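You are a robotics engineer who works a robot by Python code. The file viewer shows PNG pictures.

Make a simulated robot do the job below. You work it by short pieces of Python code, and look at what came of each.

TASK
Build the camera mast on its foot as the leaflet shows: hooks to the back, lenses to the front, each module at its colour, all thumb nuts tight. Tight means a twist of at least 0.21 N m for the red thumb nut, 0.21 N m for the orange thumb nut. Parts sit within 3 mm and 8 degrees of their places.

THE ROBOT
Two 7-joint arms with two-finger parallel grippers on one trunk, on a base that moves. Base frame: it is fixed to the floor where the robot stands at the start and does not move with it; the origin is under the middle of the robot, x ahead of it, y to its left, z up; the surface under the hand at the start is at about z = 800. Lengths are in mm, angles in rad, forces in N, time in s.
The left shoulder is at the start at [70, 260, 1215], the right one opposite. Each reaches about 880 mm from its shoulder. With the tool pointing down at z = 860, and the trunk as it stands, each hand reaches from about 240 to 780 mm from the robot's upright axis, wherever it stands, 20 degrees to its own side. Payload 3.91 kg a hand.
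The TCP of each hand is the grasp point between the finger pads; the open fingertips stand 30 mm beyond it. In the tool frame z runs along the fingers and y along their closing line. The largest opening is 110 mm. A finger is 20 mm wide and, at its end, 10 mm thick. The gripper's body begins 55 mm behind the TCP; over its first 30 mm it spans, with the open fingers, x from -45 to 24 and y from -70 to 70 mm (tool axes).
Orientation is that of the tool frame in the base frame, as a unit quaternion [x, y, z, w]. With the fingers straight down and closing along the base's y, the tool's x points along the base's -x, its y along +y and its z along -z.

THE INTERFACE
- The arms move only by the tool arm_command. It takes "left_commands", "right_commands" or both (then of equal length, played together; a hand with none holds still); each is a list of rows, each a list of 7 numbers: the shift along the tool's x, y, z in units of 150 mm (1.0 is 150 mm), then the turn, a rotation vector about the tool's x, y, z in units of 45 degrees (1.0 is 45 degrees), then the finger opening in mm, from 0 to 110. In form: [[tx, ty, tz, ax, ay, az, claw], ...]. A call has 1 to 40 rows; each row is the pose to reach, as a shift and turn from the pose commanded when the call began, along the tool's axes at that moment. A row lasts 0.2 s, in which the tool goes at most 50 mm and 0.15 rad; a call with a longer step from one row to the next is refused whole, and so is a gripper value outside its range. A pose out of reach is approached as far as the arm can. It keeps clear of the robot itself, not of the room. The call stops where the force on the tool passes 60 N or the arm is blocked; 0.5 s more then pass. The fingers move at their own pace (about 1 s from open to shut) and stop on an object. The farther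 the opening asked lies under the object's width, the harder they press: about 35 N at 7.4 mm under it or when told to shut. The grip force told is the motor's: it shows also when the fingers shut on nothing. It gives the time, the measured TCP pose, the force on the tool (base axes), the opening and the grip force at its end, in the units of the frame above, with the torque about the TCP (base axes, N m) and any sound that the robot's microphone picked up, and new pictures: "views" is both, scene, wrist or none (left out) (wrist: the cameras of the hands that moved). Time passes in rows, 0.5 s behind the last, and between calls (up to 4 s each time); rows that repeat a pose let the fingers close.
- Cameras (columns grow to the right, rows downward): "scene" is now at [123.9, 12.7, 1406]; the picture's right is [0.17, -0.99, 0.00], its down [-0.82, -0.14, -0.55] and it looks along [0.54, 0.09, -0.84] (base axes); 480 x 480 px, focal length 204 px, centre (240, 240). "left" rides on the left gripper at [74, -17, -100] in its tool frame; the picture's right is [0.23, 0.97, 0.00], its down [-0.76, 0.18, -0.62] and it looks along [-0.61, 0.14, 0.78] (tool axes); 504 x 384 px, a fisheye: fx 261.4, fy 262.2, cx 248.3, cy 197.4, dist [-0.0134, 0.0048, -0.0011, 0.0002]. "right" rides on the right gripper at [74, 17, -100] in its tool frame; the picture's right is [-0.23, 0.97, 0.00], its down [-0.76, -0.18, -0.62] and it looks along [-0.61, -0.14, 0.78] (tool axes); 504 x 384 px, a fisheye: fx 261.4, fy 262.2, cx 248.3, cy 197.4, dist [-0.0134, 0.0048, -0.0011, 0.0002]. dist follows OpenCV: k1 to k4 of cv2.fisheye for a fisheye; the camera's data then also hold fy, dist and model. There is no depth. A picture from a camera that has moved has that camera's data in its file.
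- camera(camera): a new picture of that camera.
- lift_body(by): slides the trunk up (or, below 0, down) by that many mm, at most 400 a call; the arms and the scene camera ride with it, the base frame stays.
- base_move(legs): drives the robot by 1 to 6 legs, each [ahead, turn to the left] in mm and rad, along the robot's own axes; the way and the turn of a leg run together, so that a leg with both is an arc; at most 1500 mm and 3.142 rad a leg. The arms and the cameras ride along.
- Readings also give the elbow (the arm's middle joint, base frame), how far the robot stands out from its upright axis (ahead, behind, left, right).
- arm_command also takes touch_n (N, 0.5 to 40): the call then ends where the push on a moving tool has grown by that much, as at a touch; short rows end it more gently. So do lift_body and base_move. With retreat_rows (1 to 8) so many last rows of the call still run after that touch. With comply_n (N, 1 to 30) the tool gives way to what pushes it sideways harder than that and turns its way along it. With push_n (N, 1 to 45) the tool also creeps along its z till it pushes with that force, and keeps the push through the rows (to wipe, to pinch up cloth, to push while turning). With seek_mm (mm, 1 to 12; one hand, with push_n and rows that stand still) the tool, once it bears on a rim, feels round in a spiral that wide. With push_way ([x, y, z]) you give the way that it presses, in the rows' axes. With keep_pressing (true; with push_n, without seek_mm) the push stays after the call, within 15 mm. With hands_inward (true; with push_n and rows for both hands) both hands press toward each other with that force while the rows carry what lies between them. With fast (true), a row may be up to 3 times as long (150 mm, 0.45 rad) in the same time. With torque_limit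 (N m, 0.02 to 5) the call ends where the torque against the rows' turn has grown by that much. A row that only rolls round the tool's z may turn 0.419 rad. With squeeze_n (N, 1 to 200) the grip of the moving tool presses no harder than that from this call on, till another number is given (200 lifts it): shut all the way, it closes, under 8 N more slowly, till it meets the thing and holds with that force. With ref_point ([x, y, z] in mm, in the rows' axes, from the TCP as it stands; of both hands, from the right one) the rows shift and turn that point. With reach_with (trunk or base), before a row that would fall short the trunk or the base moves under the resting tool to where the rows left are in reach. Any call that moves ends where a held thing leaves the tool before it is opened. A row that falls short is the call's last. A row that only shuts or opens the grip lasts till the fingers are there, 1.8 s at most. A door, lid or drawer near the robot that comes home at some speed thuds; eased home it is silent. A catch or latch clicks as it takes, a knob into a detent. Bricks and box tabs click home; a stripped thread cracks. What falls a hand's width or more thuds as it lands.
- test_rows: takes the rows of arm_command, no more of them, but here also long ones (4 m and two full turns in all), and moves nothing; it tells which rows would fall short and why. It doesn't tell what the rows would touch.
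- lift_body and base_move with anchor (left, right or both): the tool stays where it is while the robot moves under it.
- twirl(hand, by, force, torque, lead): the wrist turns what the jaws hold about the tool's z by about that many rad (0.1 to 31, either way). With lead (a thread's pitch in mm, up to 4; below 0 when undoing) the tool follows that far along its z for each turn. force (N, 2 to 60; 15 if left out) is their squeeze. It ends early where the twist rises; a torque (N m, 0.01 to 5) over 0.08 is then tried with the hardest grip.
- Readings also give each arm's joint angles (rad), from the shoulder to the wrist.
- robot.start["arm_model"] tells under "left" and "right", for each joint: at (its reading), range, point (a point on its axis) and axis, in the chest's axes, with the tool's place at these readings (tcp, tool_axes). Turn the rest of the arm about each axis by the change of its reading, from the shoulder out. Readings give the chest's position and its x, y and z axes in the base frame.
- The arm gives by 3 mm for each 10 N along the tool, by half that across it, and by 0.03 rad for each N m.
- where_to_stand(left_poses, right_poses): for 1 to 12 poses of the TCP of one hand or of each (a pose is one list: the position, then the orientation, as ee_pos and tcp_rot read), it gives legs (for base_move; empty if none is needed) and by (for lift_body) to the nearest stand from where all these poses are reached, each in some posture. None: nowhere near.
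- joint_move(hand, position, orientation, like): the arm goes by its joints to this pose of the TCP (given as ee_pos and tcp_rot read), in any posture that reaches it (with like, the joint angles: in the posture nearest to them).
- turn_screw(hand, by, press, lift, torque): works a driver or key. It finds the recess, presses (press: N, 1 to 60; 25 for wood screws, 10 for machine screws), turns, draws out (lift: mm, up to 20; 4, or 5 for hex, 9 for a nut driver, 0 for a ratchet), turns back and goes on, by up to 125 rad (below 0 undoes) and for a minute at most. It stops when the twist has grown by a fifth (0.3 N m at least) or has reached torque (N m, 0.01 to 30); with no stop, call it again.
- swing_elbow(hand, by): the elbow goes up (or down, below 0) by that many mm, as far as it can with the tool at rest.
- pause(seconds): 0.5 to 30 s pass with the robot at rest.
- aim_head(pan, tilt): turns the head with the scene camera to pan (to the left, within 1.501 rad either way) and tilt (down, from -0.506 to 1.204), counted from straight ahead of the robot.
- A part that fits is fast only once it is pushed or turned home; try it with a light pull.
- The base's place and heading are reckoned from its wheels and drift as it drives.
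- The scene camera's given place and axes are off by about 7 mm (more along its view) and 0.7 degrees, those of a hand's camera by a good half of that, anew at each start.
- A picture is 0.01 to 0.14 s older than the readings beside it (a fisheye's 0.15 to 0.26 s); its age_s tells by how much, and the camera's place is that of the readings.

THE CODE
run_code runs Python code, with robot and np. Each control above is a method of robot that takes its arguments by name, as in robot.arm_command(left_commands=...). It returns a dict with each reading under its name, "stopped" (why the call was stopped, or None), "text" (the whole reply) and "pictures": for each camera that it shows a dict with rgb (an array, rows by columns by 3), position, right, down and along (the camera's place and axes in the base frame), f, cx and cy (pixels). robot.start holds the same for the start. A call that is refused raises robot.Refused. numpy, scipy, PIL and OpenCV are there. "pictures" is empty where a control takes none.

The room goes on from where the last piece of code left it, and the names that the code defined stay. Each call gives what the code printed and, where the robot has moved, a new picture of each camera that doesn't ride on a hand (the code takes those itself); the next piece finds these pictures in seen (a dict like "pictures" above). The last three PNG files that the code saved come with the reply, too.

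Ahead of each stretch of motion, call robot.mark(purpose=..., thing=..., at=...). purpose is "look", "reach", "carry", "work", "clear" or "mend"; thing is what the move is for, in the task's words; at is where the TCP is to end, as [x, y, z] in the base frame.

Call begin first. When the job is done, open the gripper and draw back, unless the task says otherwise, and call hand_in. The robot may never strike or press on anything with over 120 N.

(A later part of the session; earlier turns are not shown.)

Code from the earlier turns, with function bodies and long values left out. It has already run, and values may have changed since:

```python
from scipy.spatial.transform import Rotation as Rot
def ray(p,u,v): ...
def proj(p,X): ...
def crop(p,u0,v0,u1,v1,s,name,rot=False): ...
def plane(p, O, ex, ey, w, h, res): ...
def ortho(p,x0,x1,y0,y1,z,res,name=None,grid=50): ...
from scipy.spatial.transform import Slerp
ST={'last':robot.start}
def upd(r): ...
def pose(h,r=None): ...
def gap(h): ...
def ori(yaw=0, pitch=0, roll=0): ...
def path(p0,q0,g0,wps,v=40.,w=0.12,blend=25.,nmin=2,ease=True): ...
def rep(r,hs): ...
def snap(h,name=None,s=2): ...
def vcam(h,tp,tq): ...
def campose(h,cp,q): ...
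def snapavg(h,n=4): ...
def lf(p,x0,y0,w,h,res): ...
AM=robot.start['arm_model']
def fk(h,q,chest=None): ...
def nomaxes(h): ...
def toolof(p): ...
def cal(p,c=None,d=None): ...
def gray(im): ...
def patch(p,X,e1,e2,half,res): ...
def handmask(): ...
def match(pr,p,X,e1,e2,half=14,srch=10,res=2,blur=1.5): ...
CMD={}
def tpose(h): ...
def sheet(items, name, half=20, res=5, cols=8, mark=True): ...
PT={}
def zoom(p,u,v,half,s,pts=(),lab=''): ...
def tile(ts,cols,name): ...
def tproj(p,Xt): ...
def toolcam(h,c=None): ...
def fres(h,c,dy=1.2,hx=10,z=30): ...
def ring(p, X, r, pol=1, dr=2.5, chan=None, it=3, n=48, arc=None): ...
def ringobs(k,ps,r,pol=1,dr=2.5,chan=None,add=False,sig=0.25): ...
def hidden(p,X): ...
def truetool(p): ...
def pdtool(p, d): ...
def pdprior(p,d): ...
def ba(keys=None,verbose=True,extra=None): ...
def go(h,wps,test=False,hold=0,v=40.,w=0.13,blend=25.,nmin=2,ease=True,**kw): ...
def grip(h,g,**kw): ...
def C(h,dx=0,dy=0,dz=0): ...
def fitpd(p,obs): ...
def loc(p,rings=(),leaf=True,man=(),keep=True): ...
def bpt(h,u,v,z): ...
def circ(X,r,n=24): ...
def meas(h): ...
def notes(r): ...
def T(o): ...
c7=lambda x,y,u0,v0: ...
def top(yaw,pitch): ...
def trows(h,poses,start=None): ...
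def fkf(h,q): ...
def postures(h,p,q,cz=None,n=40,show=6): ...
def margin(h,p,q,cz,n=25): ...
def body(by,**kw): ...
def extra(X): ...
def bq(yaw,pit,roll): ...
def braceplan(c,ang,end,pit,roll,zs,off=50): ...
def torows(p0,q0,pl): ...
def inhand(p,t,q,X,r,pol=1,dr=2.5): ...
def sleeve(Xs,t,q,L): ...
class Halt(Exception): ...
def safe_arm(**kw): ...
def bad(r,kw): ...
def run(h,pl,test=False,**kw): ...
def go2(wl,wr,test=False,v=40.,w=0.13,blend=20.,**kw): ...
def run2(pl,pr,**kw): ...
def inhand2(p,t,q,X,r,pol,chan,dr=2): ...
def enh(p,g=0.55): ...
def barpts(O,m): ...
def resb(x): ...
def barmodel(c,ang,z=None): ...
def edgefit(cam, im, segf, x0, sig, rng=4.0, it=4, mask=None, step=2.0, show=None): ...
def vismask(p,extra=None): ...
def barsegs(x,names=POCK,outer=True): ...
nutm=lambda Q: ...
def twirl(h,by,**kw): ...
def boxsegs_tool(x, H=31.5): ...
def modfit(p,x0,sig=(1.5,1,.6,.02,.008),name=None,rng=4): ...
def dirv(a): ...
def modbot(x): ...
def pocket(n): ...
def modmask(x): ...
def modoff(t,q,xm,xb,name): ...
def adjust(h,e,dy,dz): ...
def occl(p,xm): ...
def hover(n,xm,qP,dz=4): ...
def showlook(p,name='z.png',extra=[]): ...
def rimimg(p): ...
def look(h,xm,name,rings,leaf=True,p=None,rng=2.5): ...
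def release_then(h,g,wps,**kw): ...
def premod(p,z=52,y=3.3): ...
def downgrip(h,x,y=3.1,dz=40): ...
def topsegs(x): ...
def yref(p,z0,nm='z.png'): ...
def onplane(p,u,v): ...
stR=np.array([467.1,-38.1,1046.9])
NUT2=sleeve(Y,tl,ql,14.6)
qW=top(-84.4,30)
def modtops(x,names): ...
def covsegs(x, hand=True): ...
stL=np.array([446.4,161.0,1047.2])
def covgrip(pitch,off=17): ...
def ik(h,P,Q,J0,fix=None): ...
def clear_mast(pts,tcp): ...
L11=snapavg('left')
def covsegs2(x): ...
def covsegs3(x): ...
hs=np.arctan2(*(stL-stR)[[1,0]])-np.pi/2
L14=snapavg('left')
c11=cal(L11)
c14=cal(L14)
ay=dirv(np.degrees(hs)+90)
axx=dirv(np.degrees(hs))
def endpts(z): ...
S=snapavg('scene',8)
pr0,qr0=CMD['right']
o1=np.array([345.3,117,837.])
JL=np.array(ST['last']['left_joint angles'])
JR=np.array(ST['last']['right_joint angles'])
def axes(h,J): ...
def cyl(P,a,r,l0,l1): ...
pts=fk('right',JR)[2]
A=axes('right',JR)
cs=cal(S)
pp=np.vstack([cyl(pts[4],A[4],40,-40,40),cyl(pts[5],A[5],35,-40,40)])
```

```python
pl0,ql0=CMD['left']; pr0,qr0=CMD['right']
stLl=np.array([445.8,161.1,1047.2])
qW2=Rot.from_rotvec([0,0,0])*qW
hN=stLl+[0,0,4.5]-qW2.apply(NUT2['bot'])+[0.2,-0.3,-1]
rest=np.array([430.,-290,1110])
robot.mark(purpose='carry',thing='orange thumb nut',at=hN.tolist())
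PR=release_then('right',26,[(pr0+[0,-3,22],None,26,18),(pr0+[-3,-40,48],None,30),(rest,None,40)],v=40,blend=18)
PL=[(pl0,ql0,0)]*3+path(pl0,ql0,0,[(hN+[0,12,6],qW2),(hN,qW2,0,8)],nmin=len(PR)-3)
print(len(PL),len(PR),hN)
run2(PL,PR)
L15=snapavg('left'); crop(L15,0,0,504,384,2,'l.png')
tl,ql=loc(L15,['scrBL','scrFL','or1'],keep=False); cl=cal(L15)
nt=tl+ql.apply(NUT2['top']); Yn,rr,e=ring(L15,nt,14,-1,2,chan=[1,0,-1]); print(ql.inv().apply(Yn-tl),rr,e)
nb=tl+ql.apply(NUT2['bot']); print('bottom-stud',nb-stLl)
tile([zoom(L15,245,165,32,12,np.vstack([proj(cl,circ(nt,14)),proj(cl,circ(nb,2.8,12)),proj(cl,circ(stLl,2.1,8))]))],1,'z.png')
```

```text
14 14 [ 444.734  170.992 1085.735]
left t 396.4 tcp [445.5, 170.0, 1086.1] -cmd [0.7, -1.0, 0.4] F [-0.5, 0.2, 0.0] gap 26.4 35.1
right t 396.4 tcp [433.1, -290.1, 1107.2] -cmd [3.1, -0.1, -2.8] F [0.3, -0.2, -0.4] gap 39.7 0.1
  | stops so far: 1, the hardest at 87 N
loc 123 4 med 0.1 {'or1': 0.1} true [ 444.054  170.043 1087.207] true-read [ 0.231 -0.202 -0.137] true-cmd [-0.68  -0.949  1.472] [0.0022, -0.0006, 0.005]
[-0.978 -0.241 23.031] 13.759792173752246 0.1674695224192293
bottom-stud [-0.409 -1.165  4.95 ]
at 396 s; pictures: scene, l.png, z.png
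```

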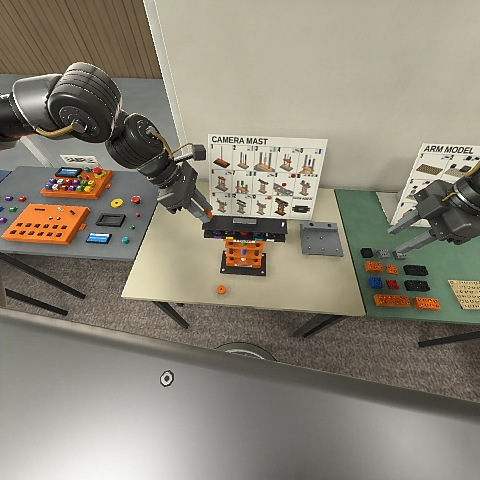

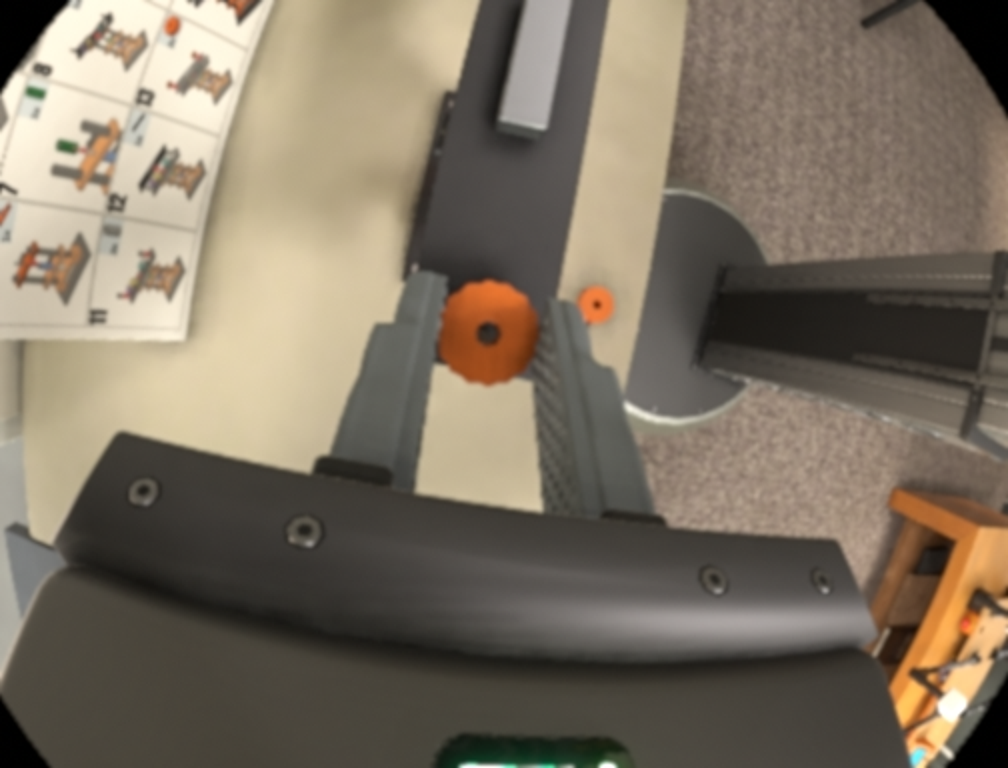

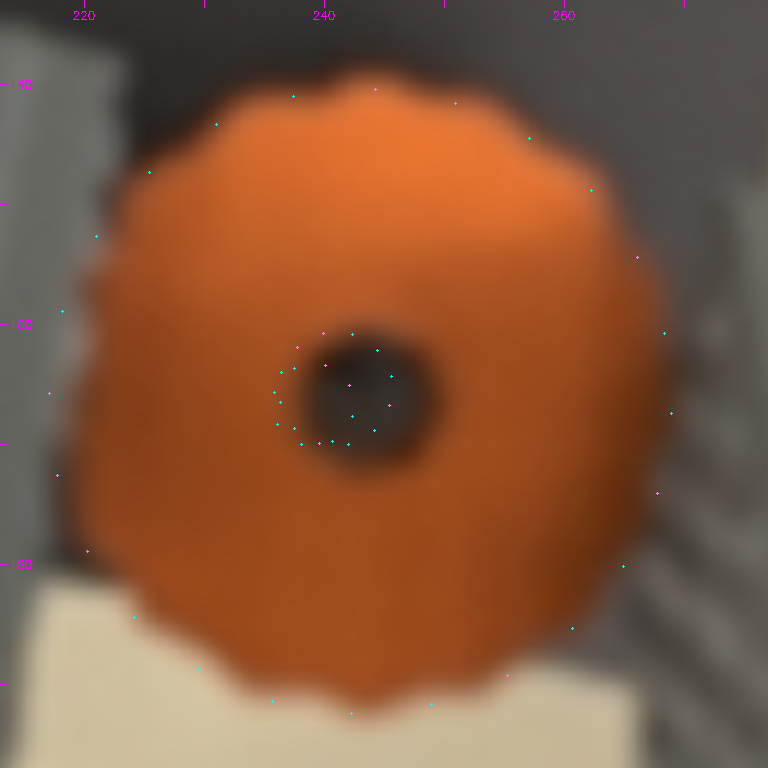

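```python
def covsegsL(x):
    a=23.9; S_=[((a,10,0),(a,75,0)),((-a,10,0),(-a,85,0)),((8,30,11.8),(-8,30,11.8)),((8,-5,11.8),(8,28,11.8)),((-8,-5,11.8),(-8,28,11.8)),((22,112,0),(12,112,0)),((-7,112,0),(-11,112,0))]
    return Rot.from_euler('z',x[3]).apply(np.array(S_,float).reshape(-1,3)).reshape(-1,2,3)+x[:3]
sh=[]; m0=(stLl+stR)/2
xc3,sd,n,me=edgefit(cl,L15['rgb'],covsegsL,[m0[0],m0[1],1032.6,hs],[1.5,1.5,.7,.005],show=sh,rng=3,step=1)
hL=xc3[:3]+Rot.from_euler('z',xc3[3]).apply([0,100,0]); print(xc3,sd,n,me,hL,'nut-hole',nb-hL)
tile([zoom(L15,255,110,105,4,sh[1])],1,'z.png')
```

```text
[ 455.876   62.325 1032.735    0.108] [0.059 0.138 0.239 0.001] 215 0.06 [ 445.077  161.74  1032.735] nut-hole [ 0.313 -1.805 19.415]
at 396 s; pictures: z.png
```

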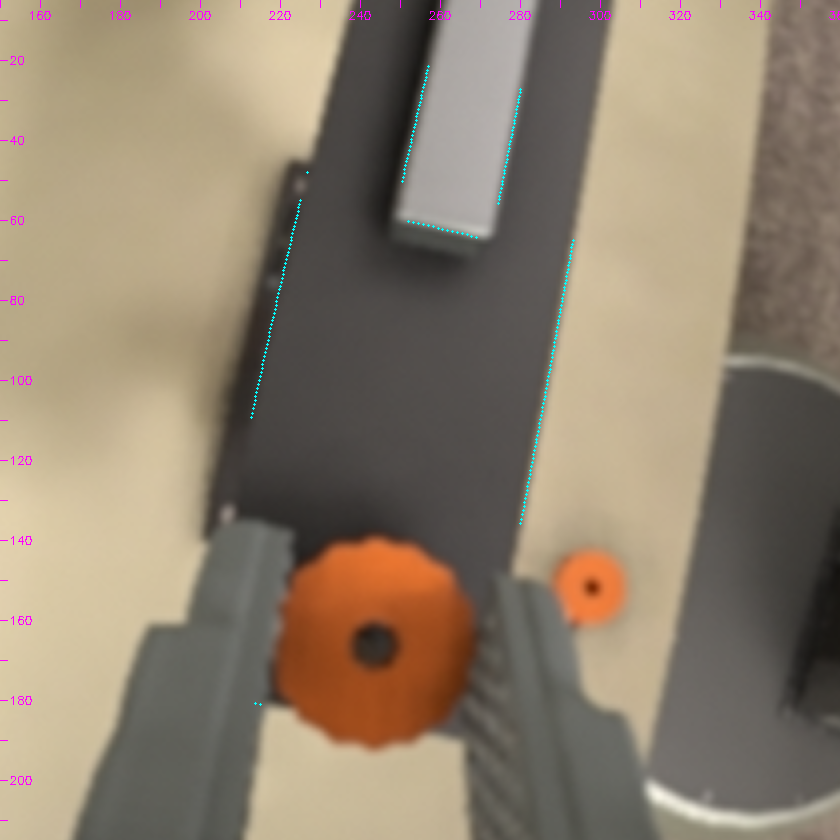

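```python
NUT2['top']=NUT2['top']+[0.35,0,0.2]; NUT2['bot']=NUT2['bot']+[0.35,0,0.2]
pl0,ql0=CMD['left']; s=np.array([0.1,1.8,0])
r=run('left',[(pl0+s+[0,0,-d],ql0,0) for d in (0.5,2.5,5,8,11,14,16.5)],touch_n=4)
L16=snapavg('left'); tl,ql=loc(L16,['or1'],keep=False); cl=cal(L16); nb=tl+ql.apply(NUT2['bot']); print('bottom-stud',nb-stLl)
sh=[]; xc3,sd,n,me=edgefit(cl,L16['rgb'],covsegsL,xc3,[1.5,1.5,.7,.005],show=sh,rng=3,step=1); hL=xc3[:3]+Rot.from_euler('z',xc3[3]).apply([0,100,0]); print('nut-hole',nb-hL)
tile([zoom(L16,245,165,32,12)],1,'z.png')
```

```text
left t 398.4 rows 7 tcp [445.9, 172.1, 1073.8] -cmd [1.1, -0.7, 0.2] [0.0036, 0.0004, 0.0061] F [-0.8, 0.3, 0.2] T [-0.03, 0.02, -0.03] gap 26.4 gf 34.6 J [1.635, 0.843, -1.517, 2.203, -1.107, 0.136, -1.62]
  | stops so far: 1, the hardest at 87 N
  | stopped in row 7 (left hand): the force on the tool changed by as much as was asked; the commanded pose now lies on the row's line, as far along as the tool got
loc 124 4 med 0.08 {'or1': 0.1} true [ 444.548  171.354 1074.632] true-read [-0.28  -0.475 -0.115] true-cmd [-0.286 -1.438  1.097] [0.0032, 0.0007, 0.0046]
bottom-stud [ 0.077 -0.222 -7.635]
nut-hole [ 0.783 -0.73   6.488]
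at 398 s; pictures: scene, z.png
```

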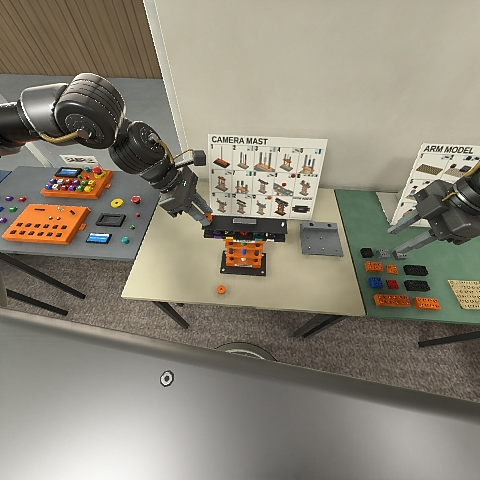

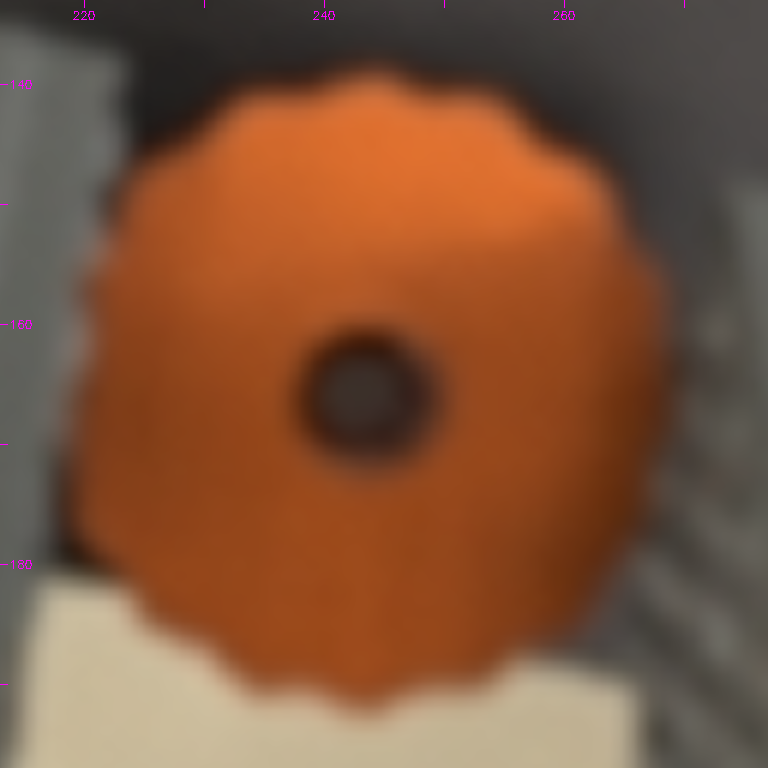

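```python
pl0,ql0=CMD['left']; ntc=pl0+ql0.apply(NUT2['top'])     # nut top, in commanded terms
qU=top(15,0); sl=Slerp([0,1],Rot.concatenate([ql0,qU])); n=14
ss=np.cumsum([.4,.75]+[1]*(n-4)+[.75,.4]); ss/=ss[-1]
pl=[(pl0,ql0,39),(pl0,ql0,39)]+[(ntc-sl(s).apply((1-s)*NUT2['top']+s*np.array([0,0,21.5])),sl(s),39) for s in ss]
robot.mark(purpose='reach',thing='orange thumb nut',at=pl[-1][0].tolist())
run('left',pl)
L17=snapavg('left'); crop(L17,0,0,504,384,2,'l.png'); tl,ql=loc(L17,['scrBL'],keep=False)
zt=stLl[2]-7.6+14.6
Yn,rr,e=ring(L17,[*stLl[:2],zt],14,-1,3,chan=[1,0,-1],arc=(110,260)); Yh,rh,eh=ring(L17,[*stLl[:2],zt],3,1,2,chan=[1,0,-1]); print(Yn,rr,e,Yh,rh,eh,ql.inv().apply(Yn-tl),ql.inv().apply(Yh-tl))
tile([zoom(L17,245,155,36,11,proj(cal(L17),np.vstack([circ(Yn,14),circ(Yh,rh,10)])))],1,'z.png')
```

```text
left t 402.2 rows 16 tcp [447.5, 162.0, 1074.1] -cmd [1.3, -0.2, -0.5] [0.002, -0.0038, 0.0037] F [-0.2, 0.3, 1.0] T [-0.02, -0.01, -0.01] gap 39.3 gf 0.1 J [2.016, 0.407, -1.95, 2.11, -1.199, 0.248, 0.367]
  | stops so far: 1, the hardest at 87 N
loc 125 4 med 0.35 {'scrBL': 0.2} true [ 447.003  160.371 1075.308] true-read [ 0.861 -1.473  0.459] true-cmd [ 0.865 -1.837  0.706] [-0.0031, -0.0104, -0.0144]
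[ 446.302  160.51  1054.2  ] 13.644223617644068 0.11100353261958151 [ 446.893  160.582 1054.2  ] 2.95455993714703 0.017260958550227468 [-0.842 -0.426 21.099] [-0.25  -0.351 21.105]
at 402 s; pictures: scene, l.png, z.png
```

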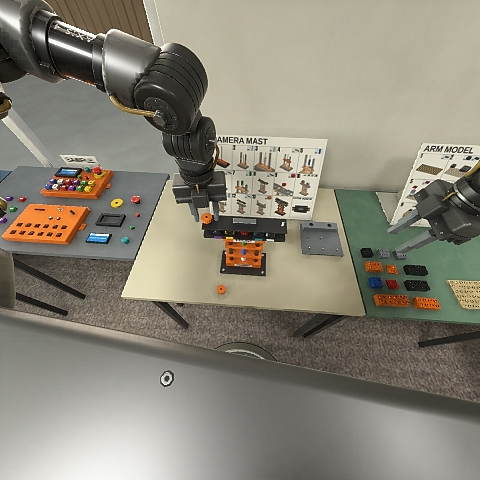

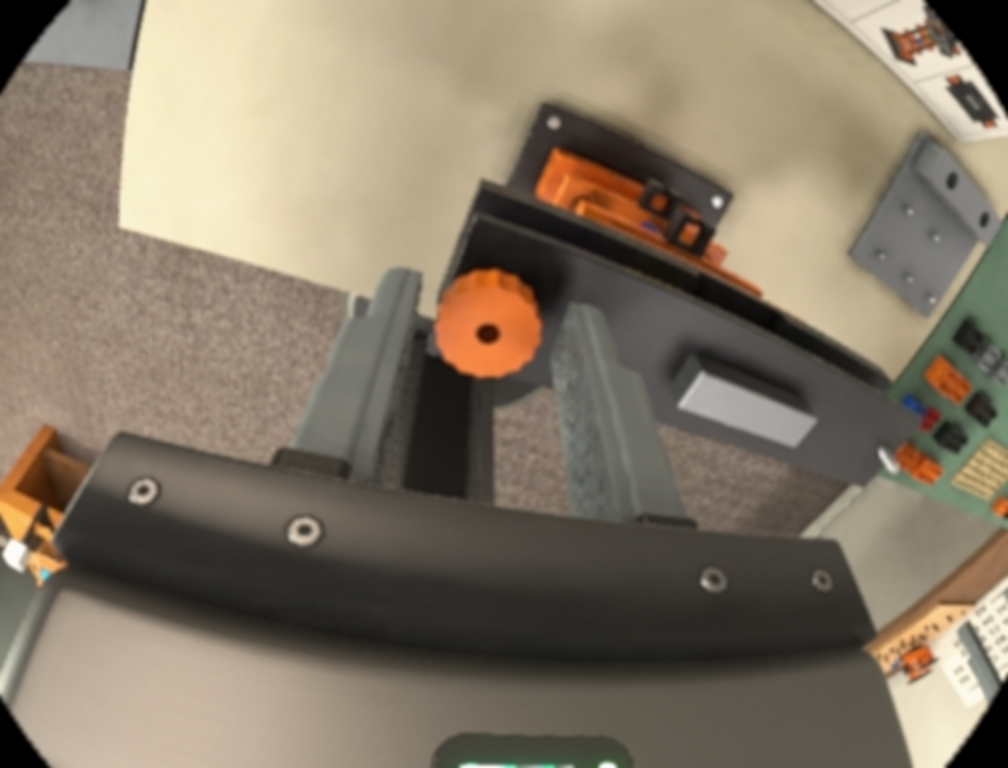

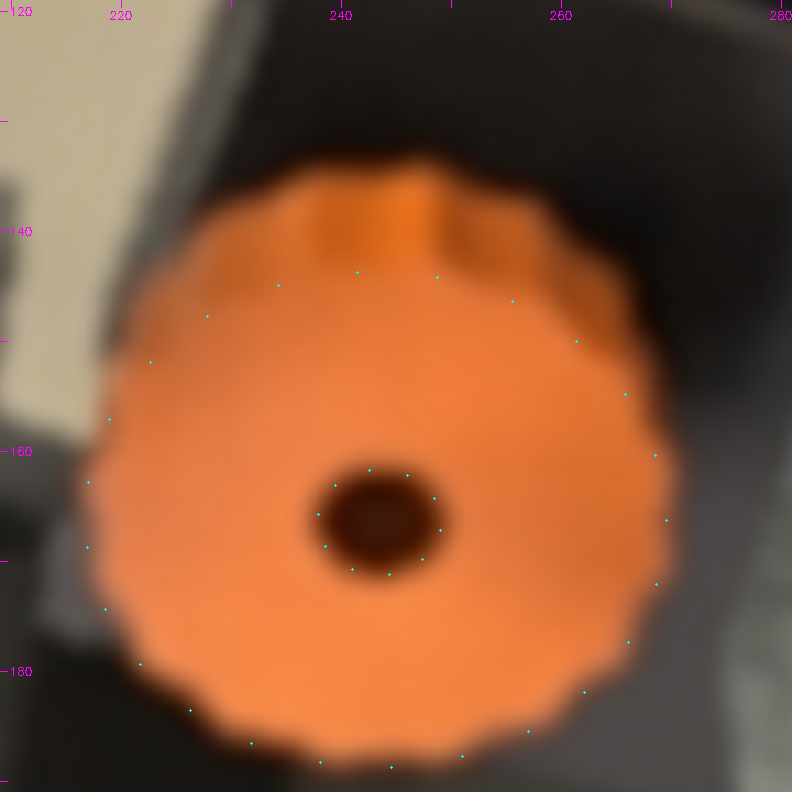

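```python
robot.mark(purpose='work',thing='orange thumb nut',at=C('left',0,0,-5).tolist())
pl0,ql0=CMD['left']; p1=pl0+ql0.apply([-0.25,-0.35,0])
run('left',[(p1,ql0,0)])
z0=meas('left')[0][2]
r=run('left',[(p1,ql0*Rot.from_rotvec([0,0,a]),0) for a in np.linspace(0,3.0,10)[1:]],push_n=4,torque_limit=0.2); CMD['left']=meas('left')
print('sank',z0-meas('left')[0][2])
L18=snapavg('left'); crop(L18,0,0,504,384,2,'l.png')
```

```text
left t 402.8 rows 1 tcp [447.6, 162.1, 1074.1] -cmd [1.8, -0.4, -0.5] [0.0015, -0.004, 0.004] F [0.1, 0.8, -0.2] T [0.05, 0.02, 0.03] gap 26.5 gf 34.6 J [2.016, 0.407, -1.948, 2.11, -1.199, 0.248, 0.368]
  | stops so far: 1, the hardest at 87 N
left t 405.0 rows 9 tcp [445.7, 161.3, 1074.7] -cmd [1.0, -0.4, -0.5] [0.0041, 0.004, 0.0017] F [-3.2, 0.6, 6.5] T [-0.03, 0.04, 0.01] gap 26.5 gf 34.7 J [2.04, 0.393, -1.993, 2.107, -1.157, 0.262, -2.634]
  | stops so far: 1, the hardest at 87 N
sank -0.5415124791929884
at 405 s; pictures: scene, l.png
```

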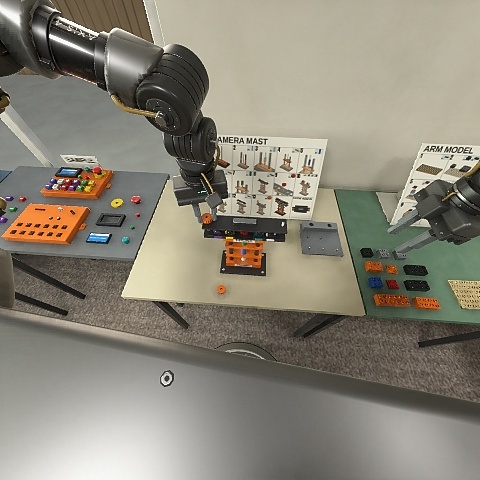

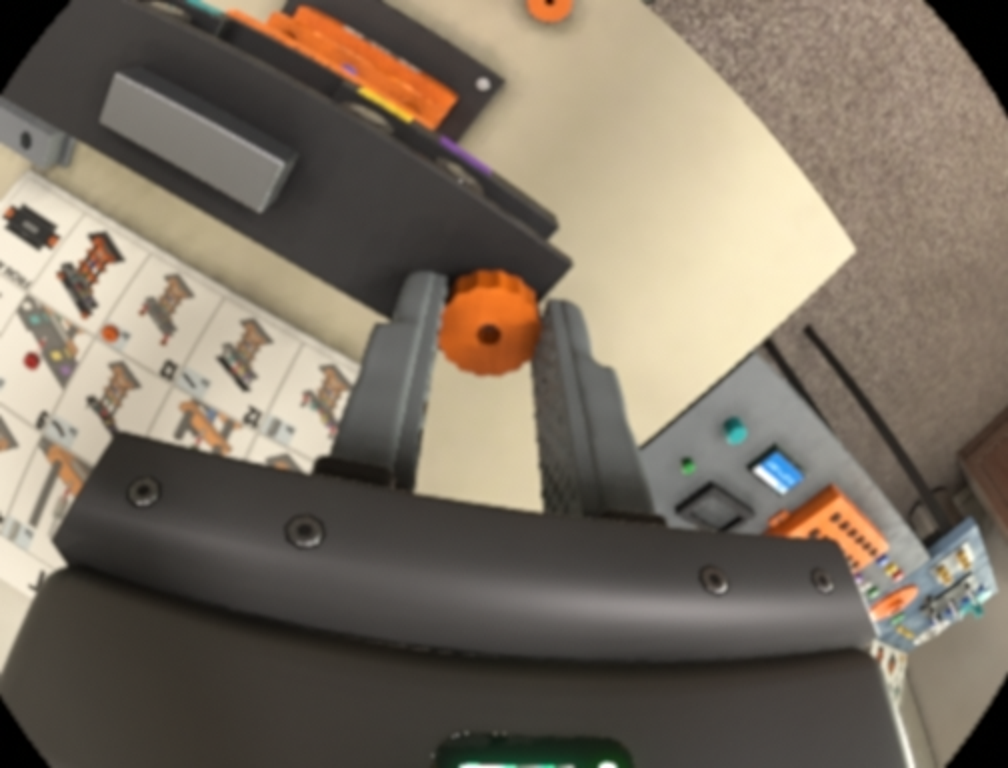

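```python
def nutgap(p,stud,zc=1032.6,lm=('or1','scrBL','scrFL')):
    # nut top height from the hole's centre, taken to lie on the stud's axis
    tl,ql=loc(p,list(lm),keep=False); c=cal(p)
    Yh,rh,eh=ring(p,tl+ql.apply([0,0,22]),3,1,2.5,chan=[1,0,-1]); u=proj(c,Yh); d=ray(c,*u); o=c['position']
    s=((stud[:2]-o[:2])@d[:2])/(d[:2]@d[:2]); X=o+s*d
    dt=ql.inv().apply(d); ot=ql.inv().apply(o-tl); Xt=ot+dt*(-ot[0]/dt[0])
    print('nut top',X.round(1),'r',round(rh,2),'in tool',Xt.round(2),'->z',round((tl+ql.apply(Xt))[2],1))
nutgap(L17,stLl); nutgap(L18,stLl)
r=twirl('left',12.5,force=15,torque=0.27,lead=1.0)
L19=snapavg('left'); crop(L19,0,0,504,384,2,'l.png'); nutgap(L19,stLl)
```

```text
loc 125 7 med 0.22 {'scrBL': 0.2} true [ 447.002  160.654 1075.399] true-read [ 0.859 -1.19   0.549] true-cmd [ 1.322 -0.614  0.718] [-0.0106, -0.0015, 2.9827]
nut top [ 446.1  160.5 1052.9] r 2.98 in tool [ 0.  -0.4 20.7] ->z 1054.7
loc 126 1 med 0.16 {'or1': 0.2} true [ 444.409  161.65  1075.554] true-read [-0.55   0.662  0.044] true-cmd [-1.271  0.382  0.874] [0.0033, 0.0015, -0.0116]
nut top [ 445.   162.2 1053.7] r 3.09 in tool [ 0.   -0.09 20.51] ->z 1055.0
left t 450.9 tcp [447.4, 160.7, 1072.3] z [-0.016, -0.001, -1.0] x [-0.89, -0.46, 0.01] F [-0.9, 0.0, -1.0] T [-0.03, 0.0, -0.05] gap 41.9 J [1.834, 0.443, -1.691, 2.082, -1.447, 0.218, -2.595]
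  | stops so far: 1, the hardest at 87 N
  | fingers rolled: 12.497
  | strokes: 5
loc 127 17 med 0.19 {'or1': 0.2, 'scrFL': 0.1} true [ 447.248  161.029 1072.49 ] true-read [ 0.134 -0.027 -0.864] true-cmd [-0.12   0.343  0.223] [0.0011, 0.0014, -0.0015]
nut top [ 446.1  160.8 1052.6] r 2.95 in tool [ 0.    0.33 21.35] ->z 1051.1
at 451 s; pictures: scene, l.png
```

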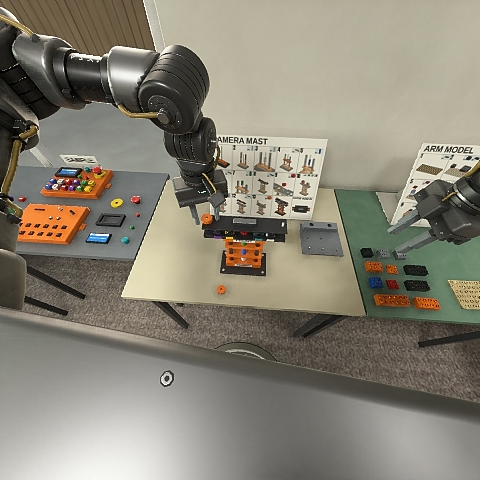

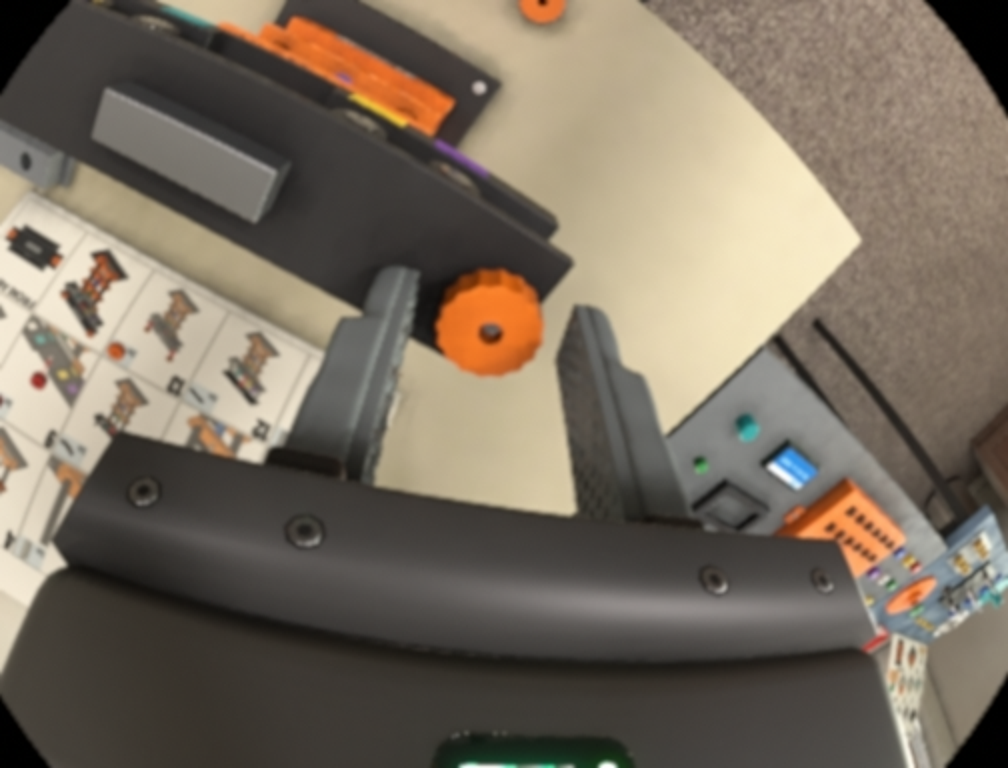

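```python
r=twirl('left',31,force=15,torque=0.27,lead=1.0)
L20=snapavg('left'); crop(L20,0,0,504,384,2,'l.png'); nutgap(L20,stLl)
```

```text
left t 504.4 tcp [447.3, 161.8, 1069.0] z [-0.016, 0.004, -1.0] x [0.89, 0.45, -0.01] F [-0.3, -0.8, -0.4] T [0.01, 0.0, -0.03] gap 42.0 J [1.806, 0.442, -1.662, 2.077, -1.48, 0.208, 0.527]
  | stops so far: 1, the hardest at 87 N
  | fingers rolled: 10.088
  | strokes: 6
  | stopped: the twist at the wrist rose to the torque asked for
loc 128 13 med 0.21 {'or1': 2.8, 'scrBL': 0.4} true [ 447.173  160.956 1069.582] true-read [ 0.31  -0.694 -0.013] true-cmd [-0.174 -0.801  0.621] [-0.0041, -0.0, -0.0005]
nut top [ 446.1  160.7 1048.4] r 3.03 in tool [ 0.   -0.27 19.96] ->z 1049.6
at 504 s; pictures: scene, l.png
```

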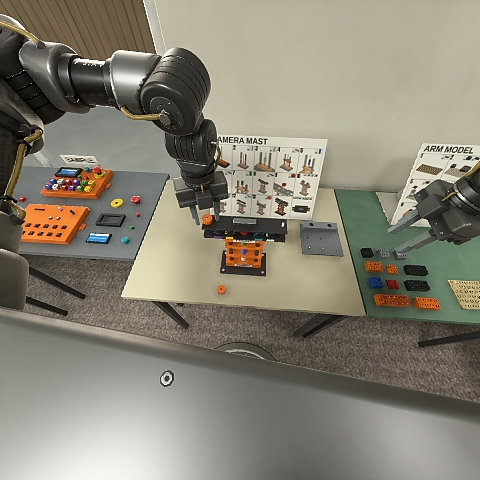

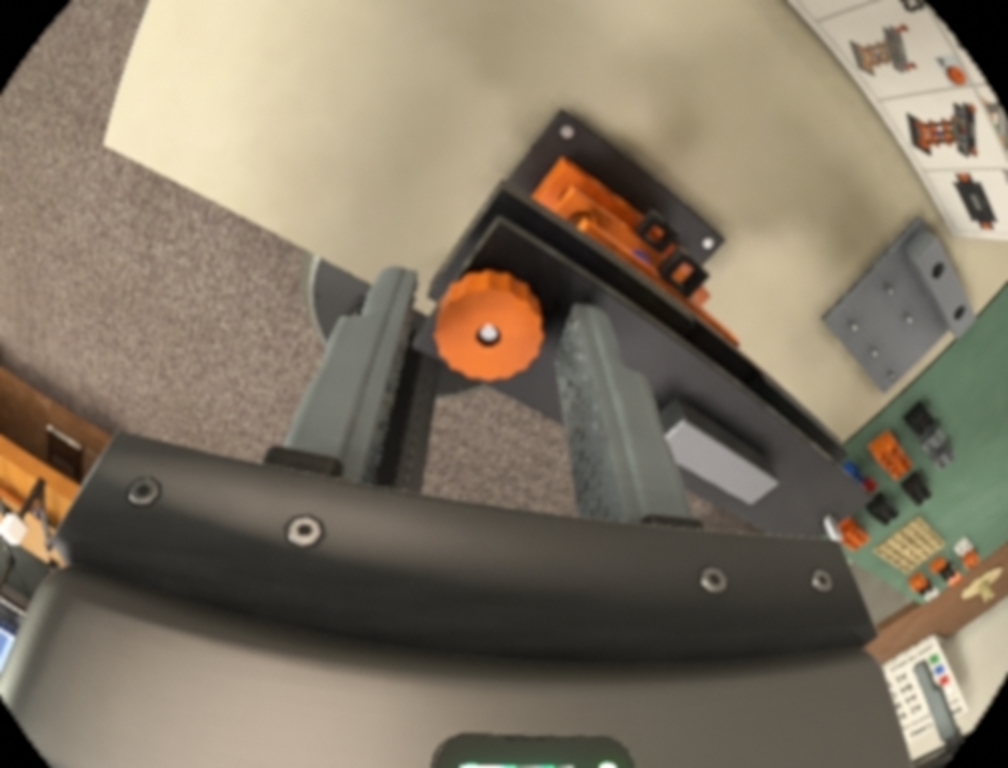

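```python
pl0,ql0=CMD['left']; qO=top(95.9,0); PT['or1']=np.array([345.3,117.0,815.0]); gO=np.array([345.3,117.0,837.3]); hv=gO+[-3,0,36]
wl=[(pl0+[0,0,22],None,44,14),(pl0+[-25,-3,34],top(36,0),44),((335,130,1085),top(85,0),46),((326,118,1030),qO,46),((329,116,915),qO,46),(hv,qO,46)]
robot.mark(purpose='reach',thing='orange thumb nut',at=hv.tolist())
pl=path(pl0,ql0,42,wl,v=38,w=0.14,blend=18)
J=np.array(ST['last']['left_joint angles']); print(len(pl)); run('left',pl,test=True)
run('left',pl)
J=np.array(ST['last']['left_joint angles']); print(fk('left',J)[2].round())
L21=snapavg('left'); crop(L21,0,0,504,384,2,'l.png')
tl,ql=loc(L21,['scrFL'],leaf=False,keep=False); Y,rr,e=ring(L21,PT['or1'],3,1,2.5,chan=[1,0,-1]); print(Y,rr,e,ql.inv().apply(Y-tl))
```

```text
17
17 every row is in reach
left t 508.3 rows 17 tcp [342.0, 115.3, 871.9] -cmd [-0.3, -1.7, -1.4] [0.0037, -0.0034, -0.0008] F [-0.9, 0.5, 0.7] T [0.04, -0.04, -0.01] gap 46.2 gf 0.1 J [1.51, 0.185, -2.089, 2.18, -1.161, -0.346, 2.042]
  | stops so far: 1, the hardest at 87 N
[[  69.  187. 1271.]
 [  69.  259. 1271.]
 [ 181.  280. 1264.]
 [ 445.  302. 1233.]
 [ 366.  105. 1135.]
 [ 342.  115. 1062.]
 [ 342.  115. 1007.]]
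loc 129 1 med 0.09 {'scrFL': 0.1} true [342.112 115.188 873.546] true-read [0.697 0.069 0.397] true-cmd [-0.188 -1.812  0.246] [0.0031, -0.0036, -0.0014]
[345.431 116.676 815.   ] 3.0016465562697583 0.03214351307977936 [ 0.983  3.225 58.562]
at 508 s; pictures: scene, l.png
```

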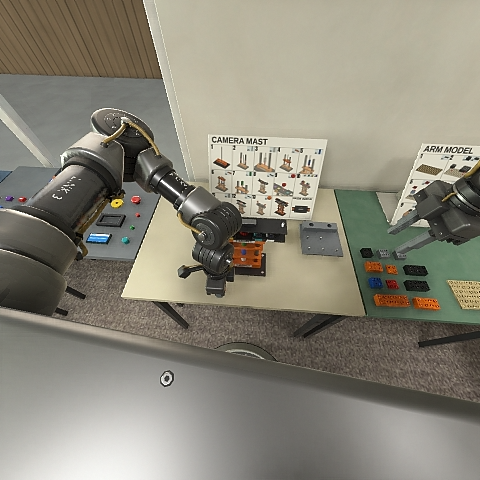

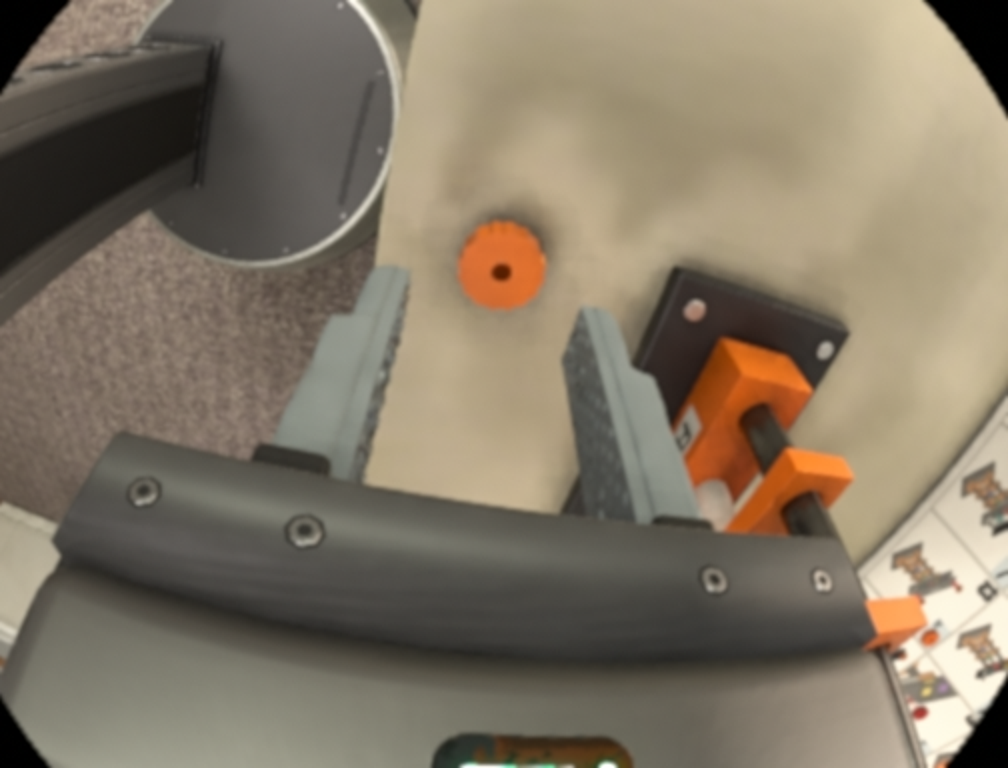

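```python
pl0,ql0=CMD['left']; d=Y-tl+[0,0,21.8]; d[1]-=0.3
run('left',path(pl0,ql0,46,[(pl0+d+[0,0,18],None,44),(pl0+d,None,40)],nmin=5)+[(pl0+d,ql0,40),(pl0+d,ql0,0)])
L22=snapavg('left'); tl,ql=loc(L22,['scrFL'],leaf=False,keep=False); Y,rr,e=ring(L22,PT['or1'],3,1,2.5,chan=[1,0,-1]); NUT1=sleeve(Y,tl,ql,15); print(Y,rr,e,NUT1)
tile([zoom(L22,245,160,36,11,proj(cal(L22),np.vstack([circ(Y,14),circ(Y,rr,10)])))],1,'z.png')
```

```text
left t 510.3 rows 7 tcp [345.0, 117.1, 835.8] -cmd [-0.6, -1.1, -0.7] [0.0005, -0.0022, -0.0014] F [-0.7, -0.1, 0.1] T [0.0, -0.02, 0.0] gap 26.4 gf 34.9 J [1.428, 0.195, -2.117, 2.089, -1.126, -0.4, 1.943]
  | stops so far: 1, the hardest at 87 N
loc 130 1 med 0.05 {'scrFL': 0.0} true [344.404 117.137 836.791] true-read [ 0.096 -0.438  0.294] true-cmd [-1.216 -1.051  0.237] [0.0004, -0.0017, -0.0047]
[344.699 116.507 815.   ] 3.012198733338355 0.0460080681443944 {'top': array([-0.661,  0.195, 21.791]), 'up': array([ 0.,  0., -1.]), 'bot': array([-0.665,  0.195, 36.791])}
at 510 s; pictures: scene, z.png
```

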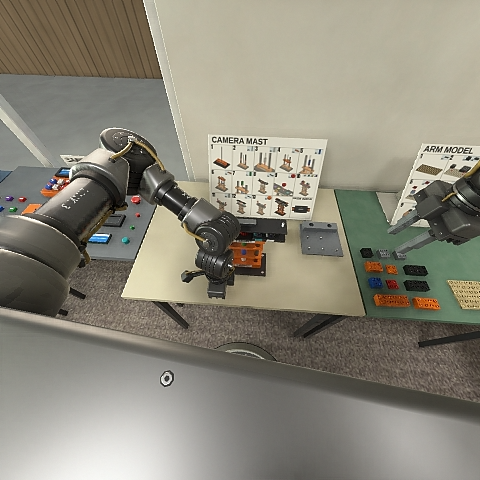

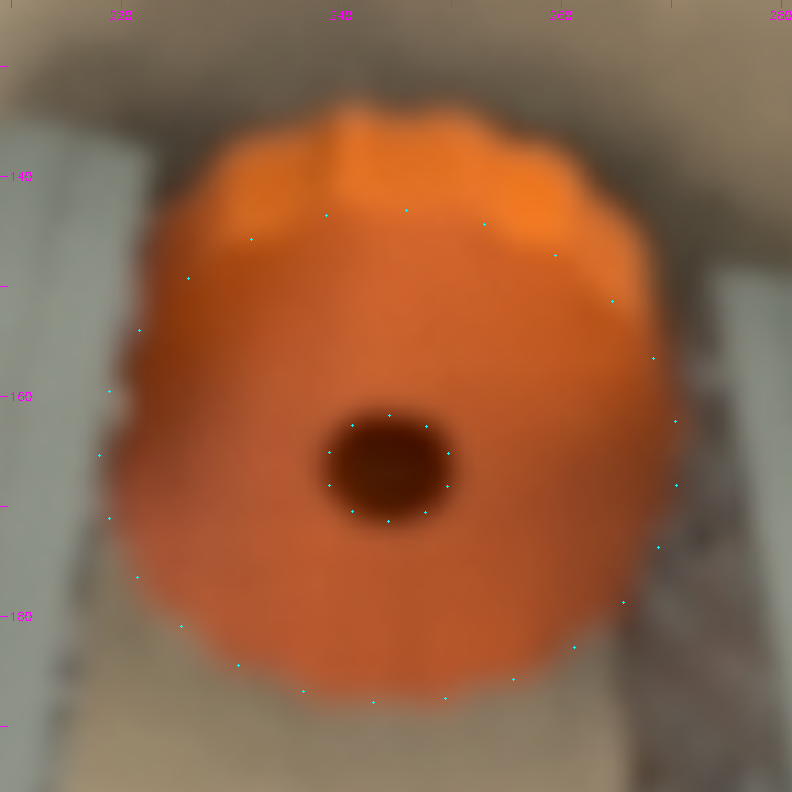

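```python
pl0,ql0=CMD['left']; hN=stR+[0,0,4.5]-qO.apply(NUT1['bot'])+[1.2,0.9,-0.5]
wl=[(pl0+[-3,0,25],None,0,18),((327,112,915),None),((327,100,1030),None),((360,55,1102),None),(hN+[-12,10,13],qO),(hN,qO,0,9)]
robot.mark(purpose='carry',thing='orange thumb nut',at=hN.tolist())
go('left',wl,v=40,blend=18)
L23=snapavg('left'); crop(L23,0,0,504,384,2,'l.png')
tl,ql=loc(L23,['scrFR'],keep=False); cl=cal(L23); nb=tl+ql.apply(NUT1['bot']); print('bottom-stud',nb-stR)
def covsegsR(x):
    a=23.9; S_=[((a,-85,0),(a,-15,0)),((-a,-85,0),(-a,-15,0)),((8,-30,11.8),(-8,-30,11.8))]
    return Rot.from_euler('z',x[3]).apply(np.array(S_,float).reshape(-1,3)).reshape(-1,2,3)+x[:3]
sh=[]; xc4,sd,n,me=edgefit(cl,L23['rgb'],covsegsR,[456.8,61.6,1033.3,hs],[1.5,1.5,1,.005],show=sh,rng=3,step=1); hRr=xc4[:3]+Rot.from_euler('z',xc4[3]).apply([0,-100,0]); print(xc4,sd,n,me,hRr,'nut-hole',nb-hRr)
tile([zoom(L23,255,110,105,4,np.vstack([sh[1],proj(cl,circ([*stR[:2],1033.3],3.75,12))])),zoom(L23,245,150,35,12,np.vstack([proj(cl,circ([*stR[:2],1033.3],3.75,12)),proj(cl,circ(nb,14))]))],2,'z.png')
```

```text
left t 513.8 rows 16 tcp [467.7, -37.4, 1089.0] -cmd [-0.3, -0.8, 1.3] [0.0015, -0.0014, -0.002] F [0.2, -0.5, 0.0] T [-0.03, -0.07, -0.03] gap 26.4 gf 34.9 J [1.993, -0.103, -1.871, 1.625, -1.204, 0.4, 1.84]
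  | stops so far: 1, the hardest at 87 N
loc 131 32 med 0.2 {} true [ 466.47   -37.137 1090.161] true-read [-0.651  0.647  0.74 ] true-cmd [-1.568 -0.579  2.47 ] [0.0006, -0.0025, 0.0001]
bottom-stud [-0.275  0.342  6.47 ]
[ 457.264   60.975 1031.93     0.109] [0.11  0.088 0.209 0.002] 145 0.07 [ 468.154  -38.43  1031.93 ] nut-hole [-1.328  0.672 21.44 ]
at 514 s; pictures: scene, l.png, z.png
```

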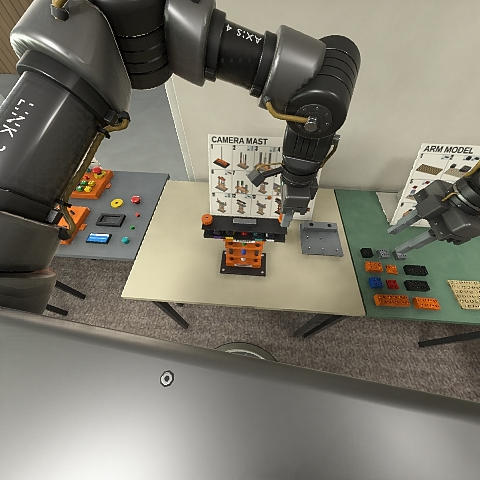

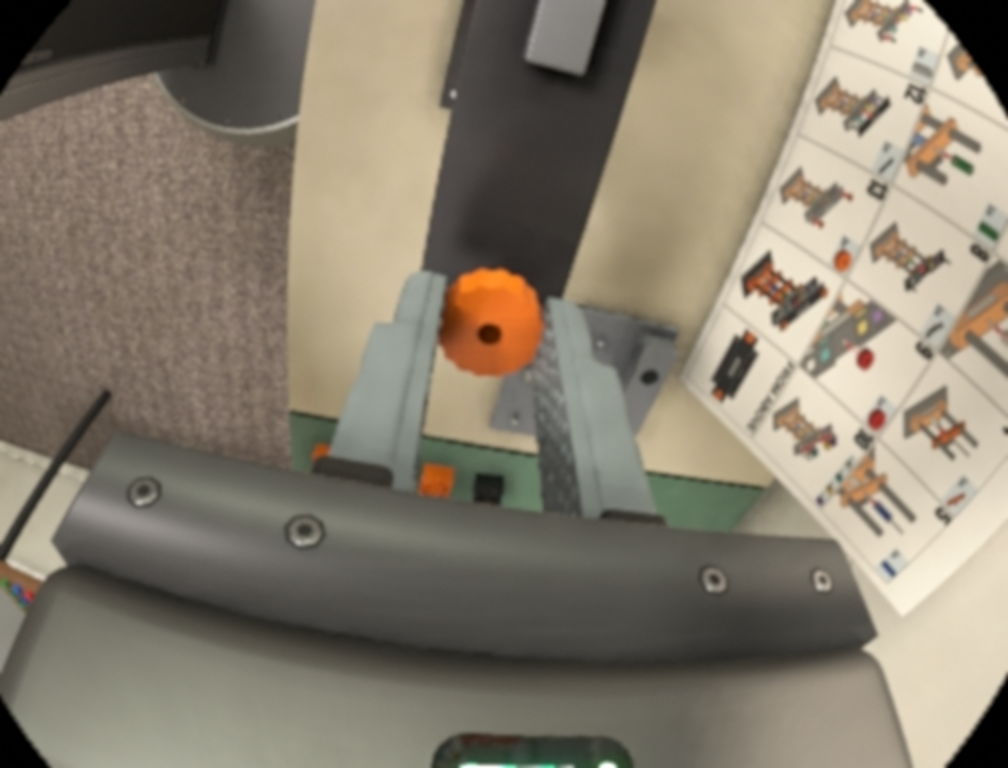

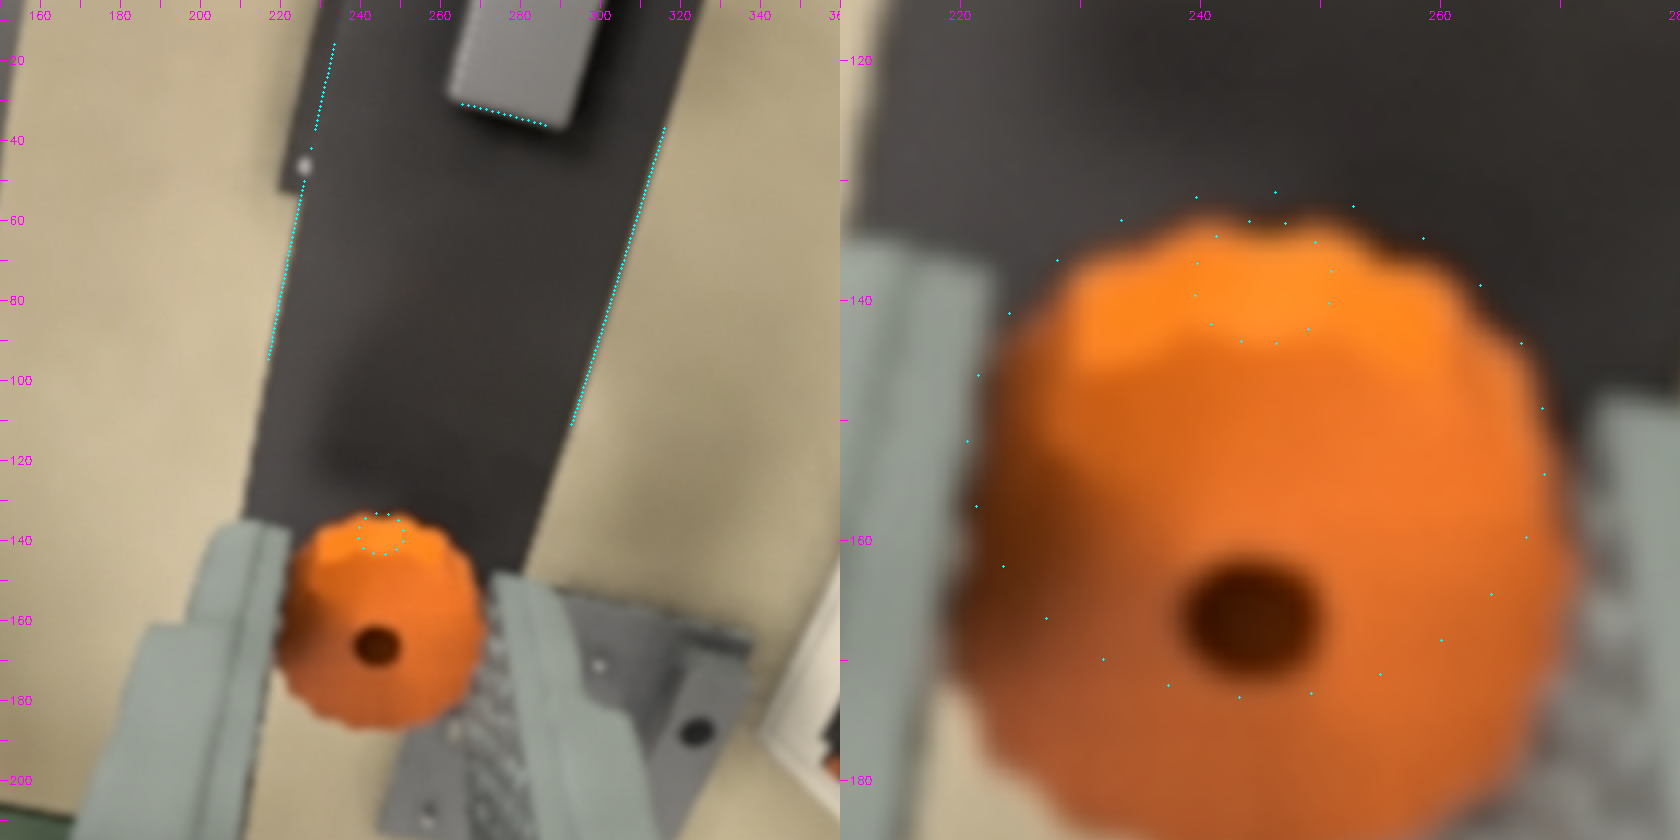

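```python
pl0,ql0=CMD['left']; s=np.array([0.9,-0.5,0])
r=run('left',[(pl0+s+[0,0,-d],ql0,0) for d in (1,3.5,6.5,9.5,12.5,15.5,18)],touch_n=4)
L24=snapavg('left'); tl,ql=loc(L24,['scrFR'],keep=False); cl=cal(L24); nb=tl+ql.apply(NUT1['bot']); print('bottom-stud',nb-stR)
sh=[]; xc4,sd,n,me=edgefit(cl,L24['rgb'],covsegsR,xc4,[1.5,1.5,1,.005],show=sh,rng=3,step=1); hRr=xc4[:3]+Rot.from_euler('z',xc4[3]).apply([0,-100,0]); print(xc4,hRr,'nut-hole',nb-hRr)
tile([zoom(L24,245,150,35,12)],1,'z.png')
```

```text
left t 515.4 rows 7 tcp [468.4, -38.6, 1080.8] -cmd [-0.5, -1.5, 0.6] [0.0003, -0.002, -0.001] F [0.0, -0.1, 0.8] T [-0.02, 0.01, -0.01] gap 26.4 gf 35.0 J [1.976, -0.108, -1.878, 1.62, -1.199, 0.384, 1.84]
  | stops so far: 1, the hardest at 87 N
  | stopped in row 5 (left hand): the force on the tool changed by as much as was asked; the commanded pose now lies on the row's line, as far along as the tool got
loc 132 34 med 0.19 {} true [ 468.298  -38.916 1080.168] true-read [ 0.4    0.149 -0.055] true-cmd [-0.64  -1.858  0.027] [0.0004, -0.0033, 0.0]
bottom-stud [ 1.583 -1.442 -3.522]
[ 456.867   61.31  1032.131    0.107] [ 467.58   -38.114 1032.131] nut-hole [ 1.103 -1.428 11.247]
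at 515 s; pictures: scene, z.png
```

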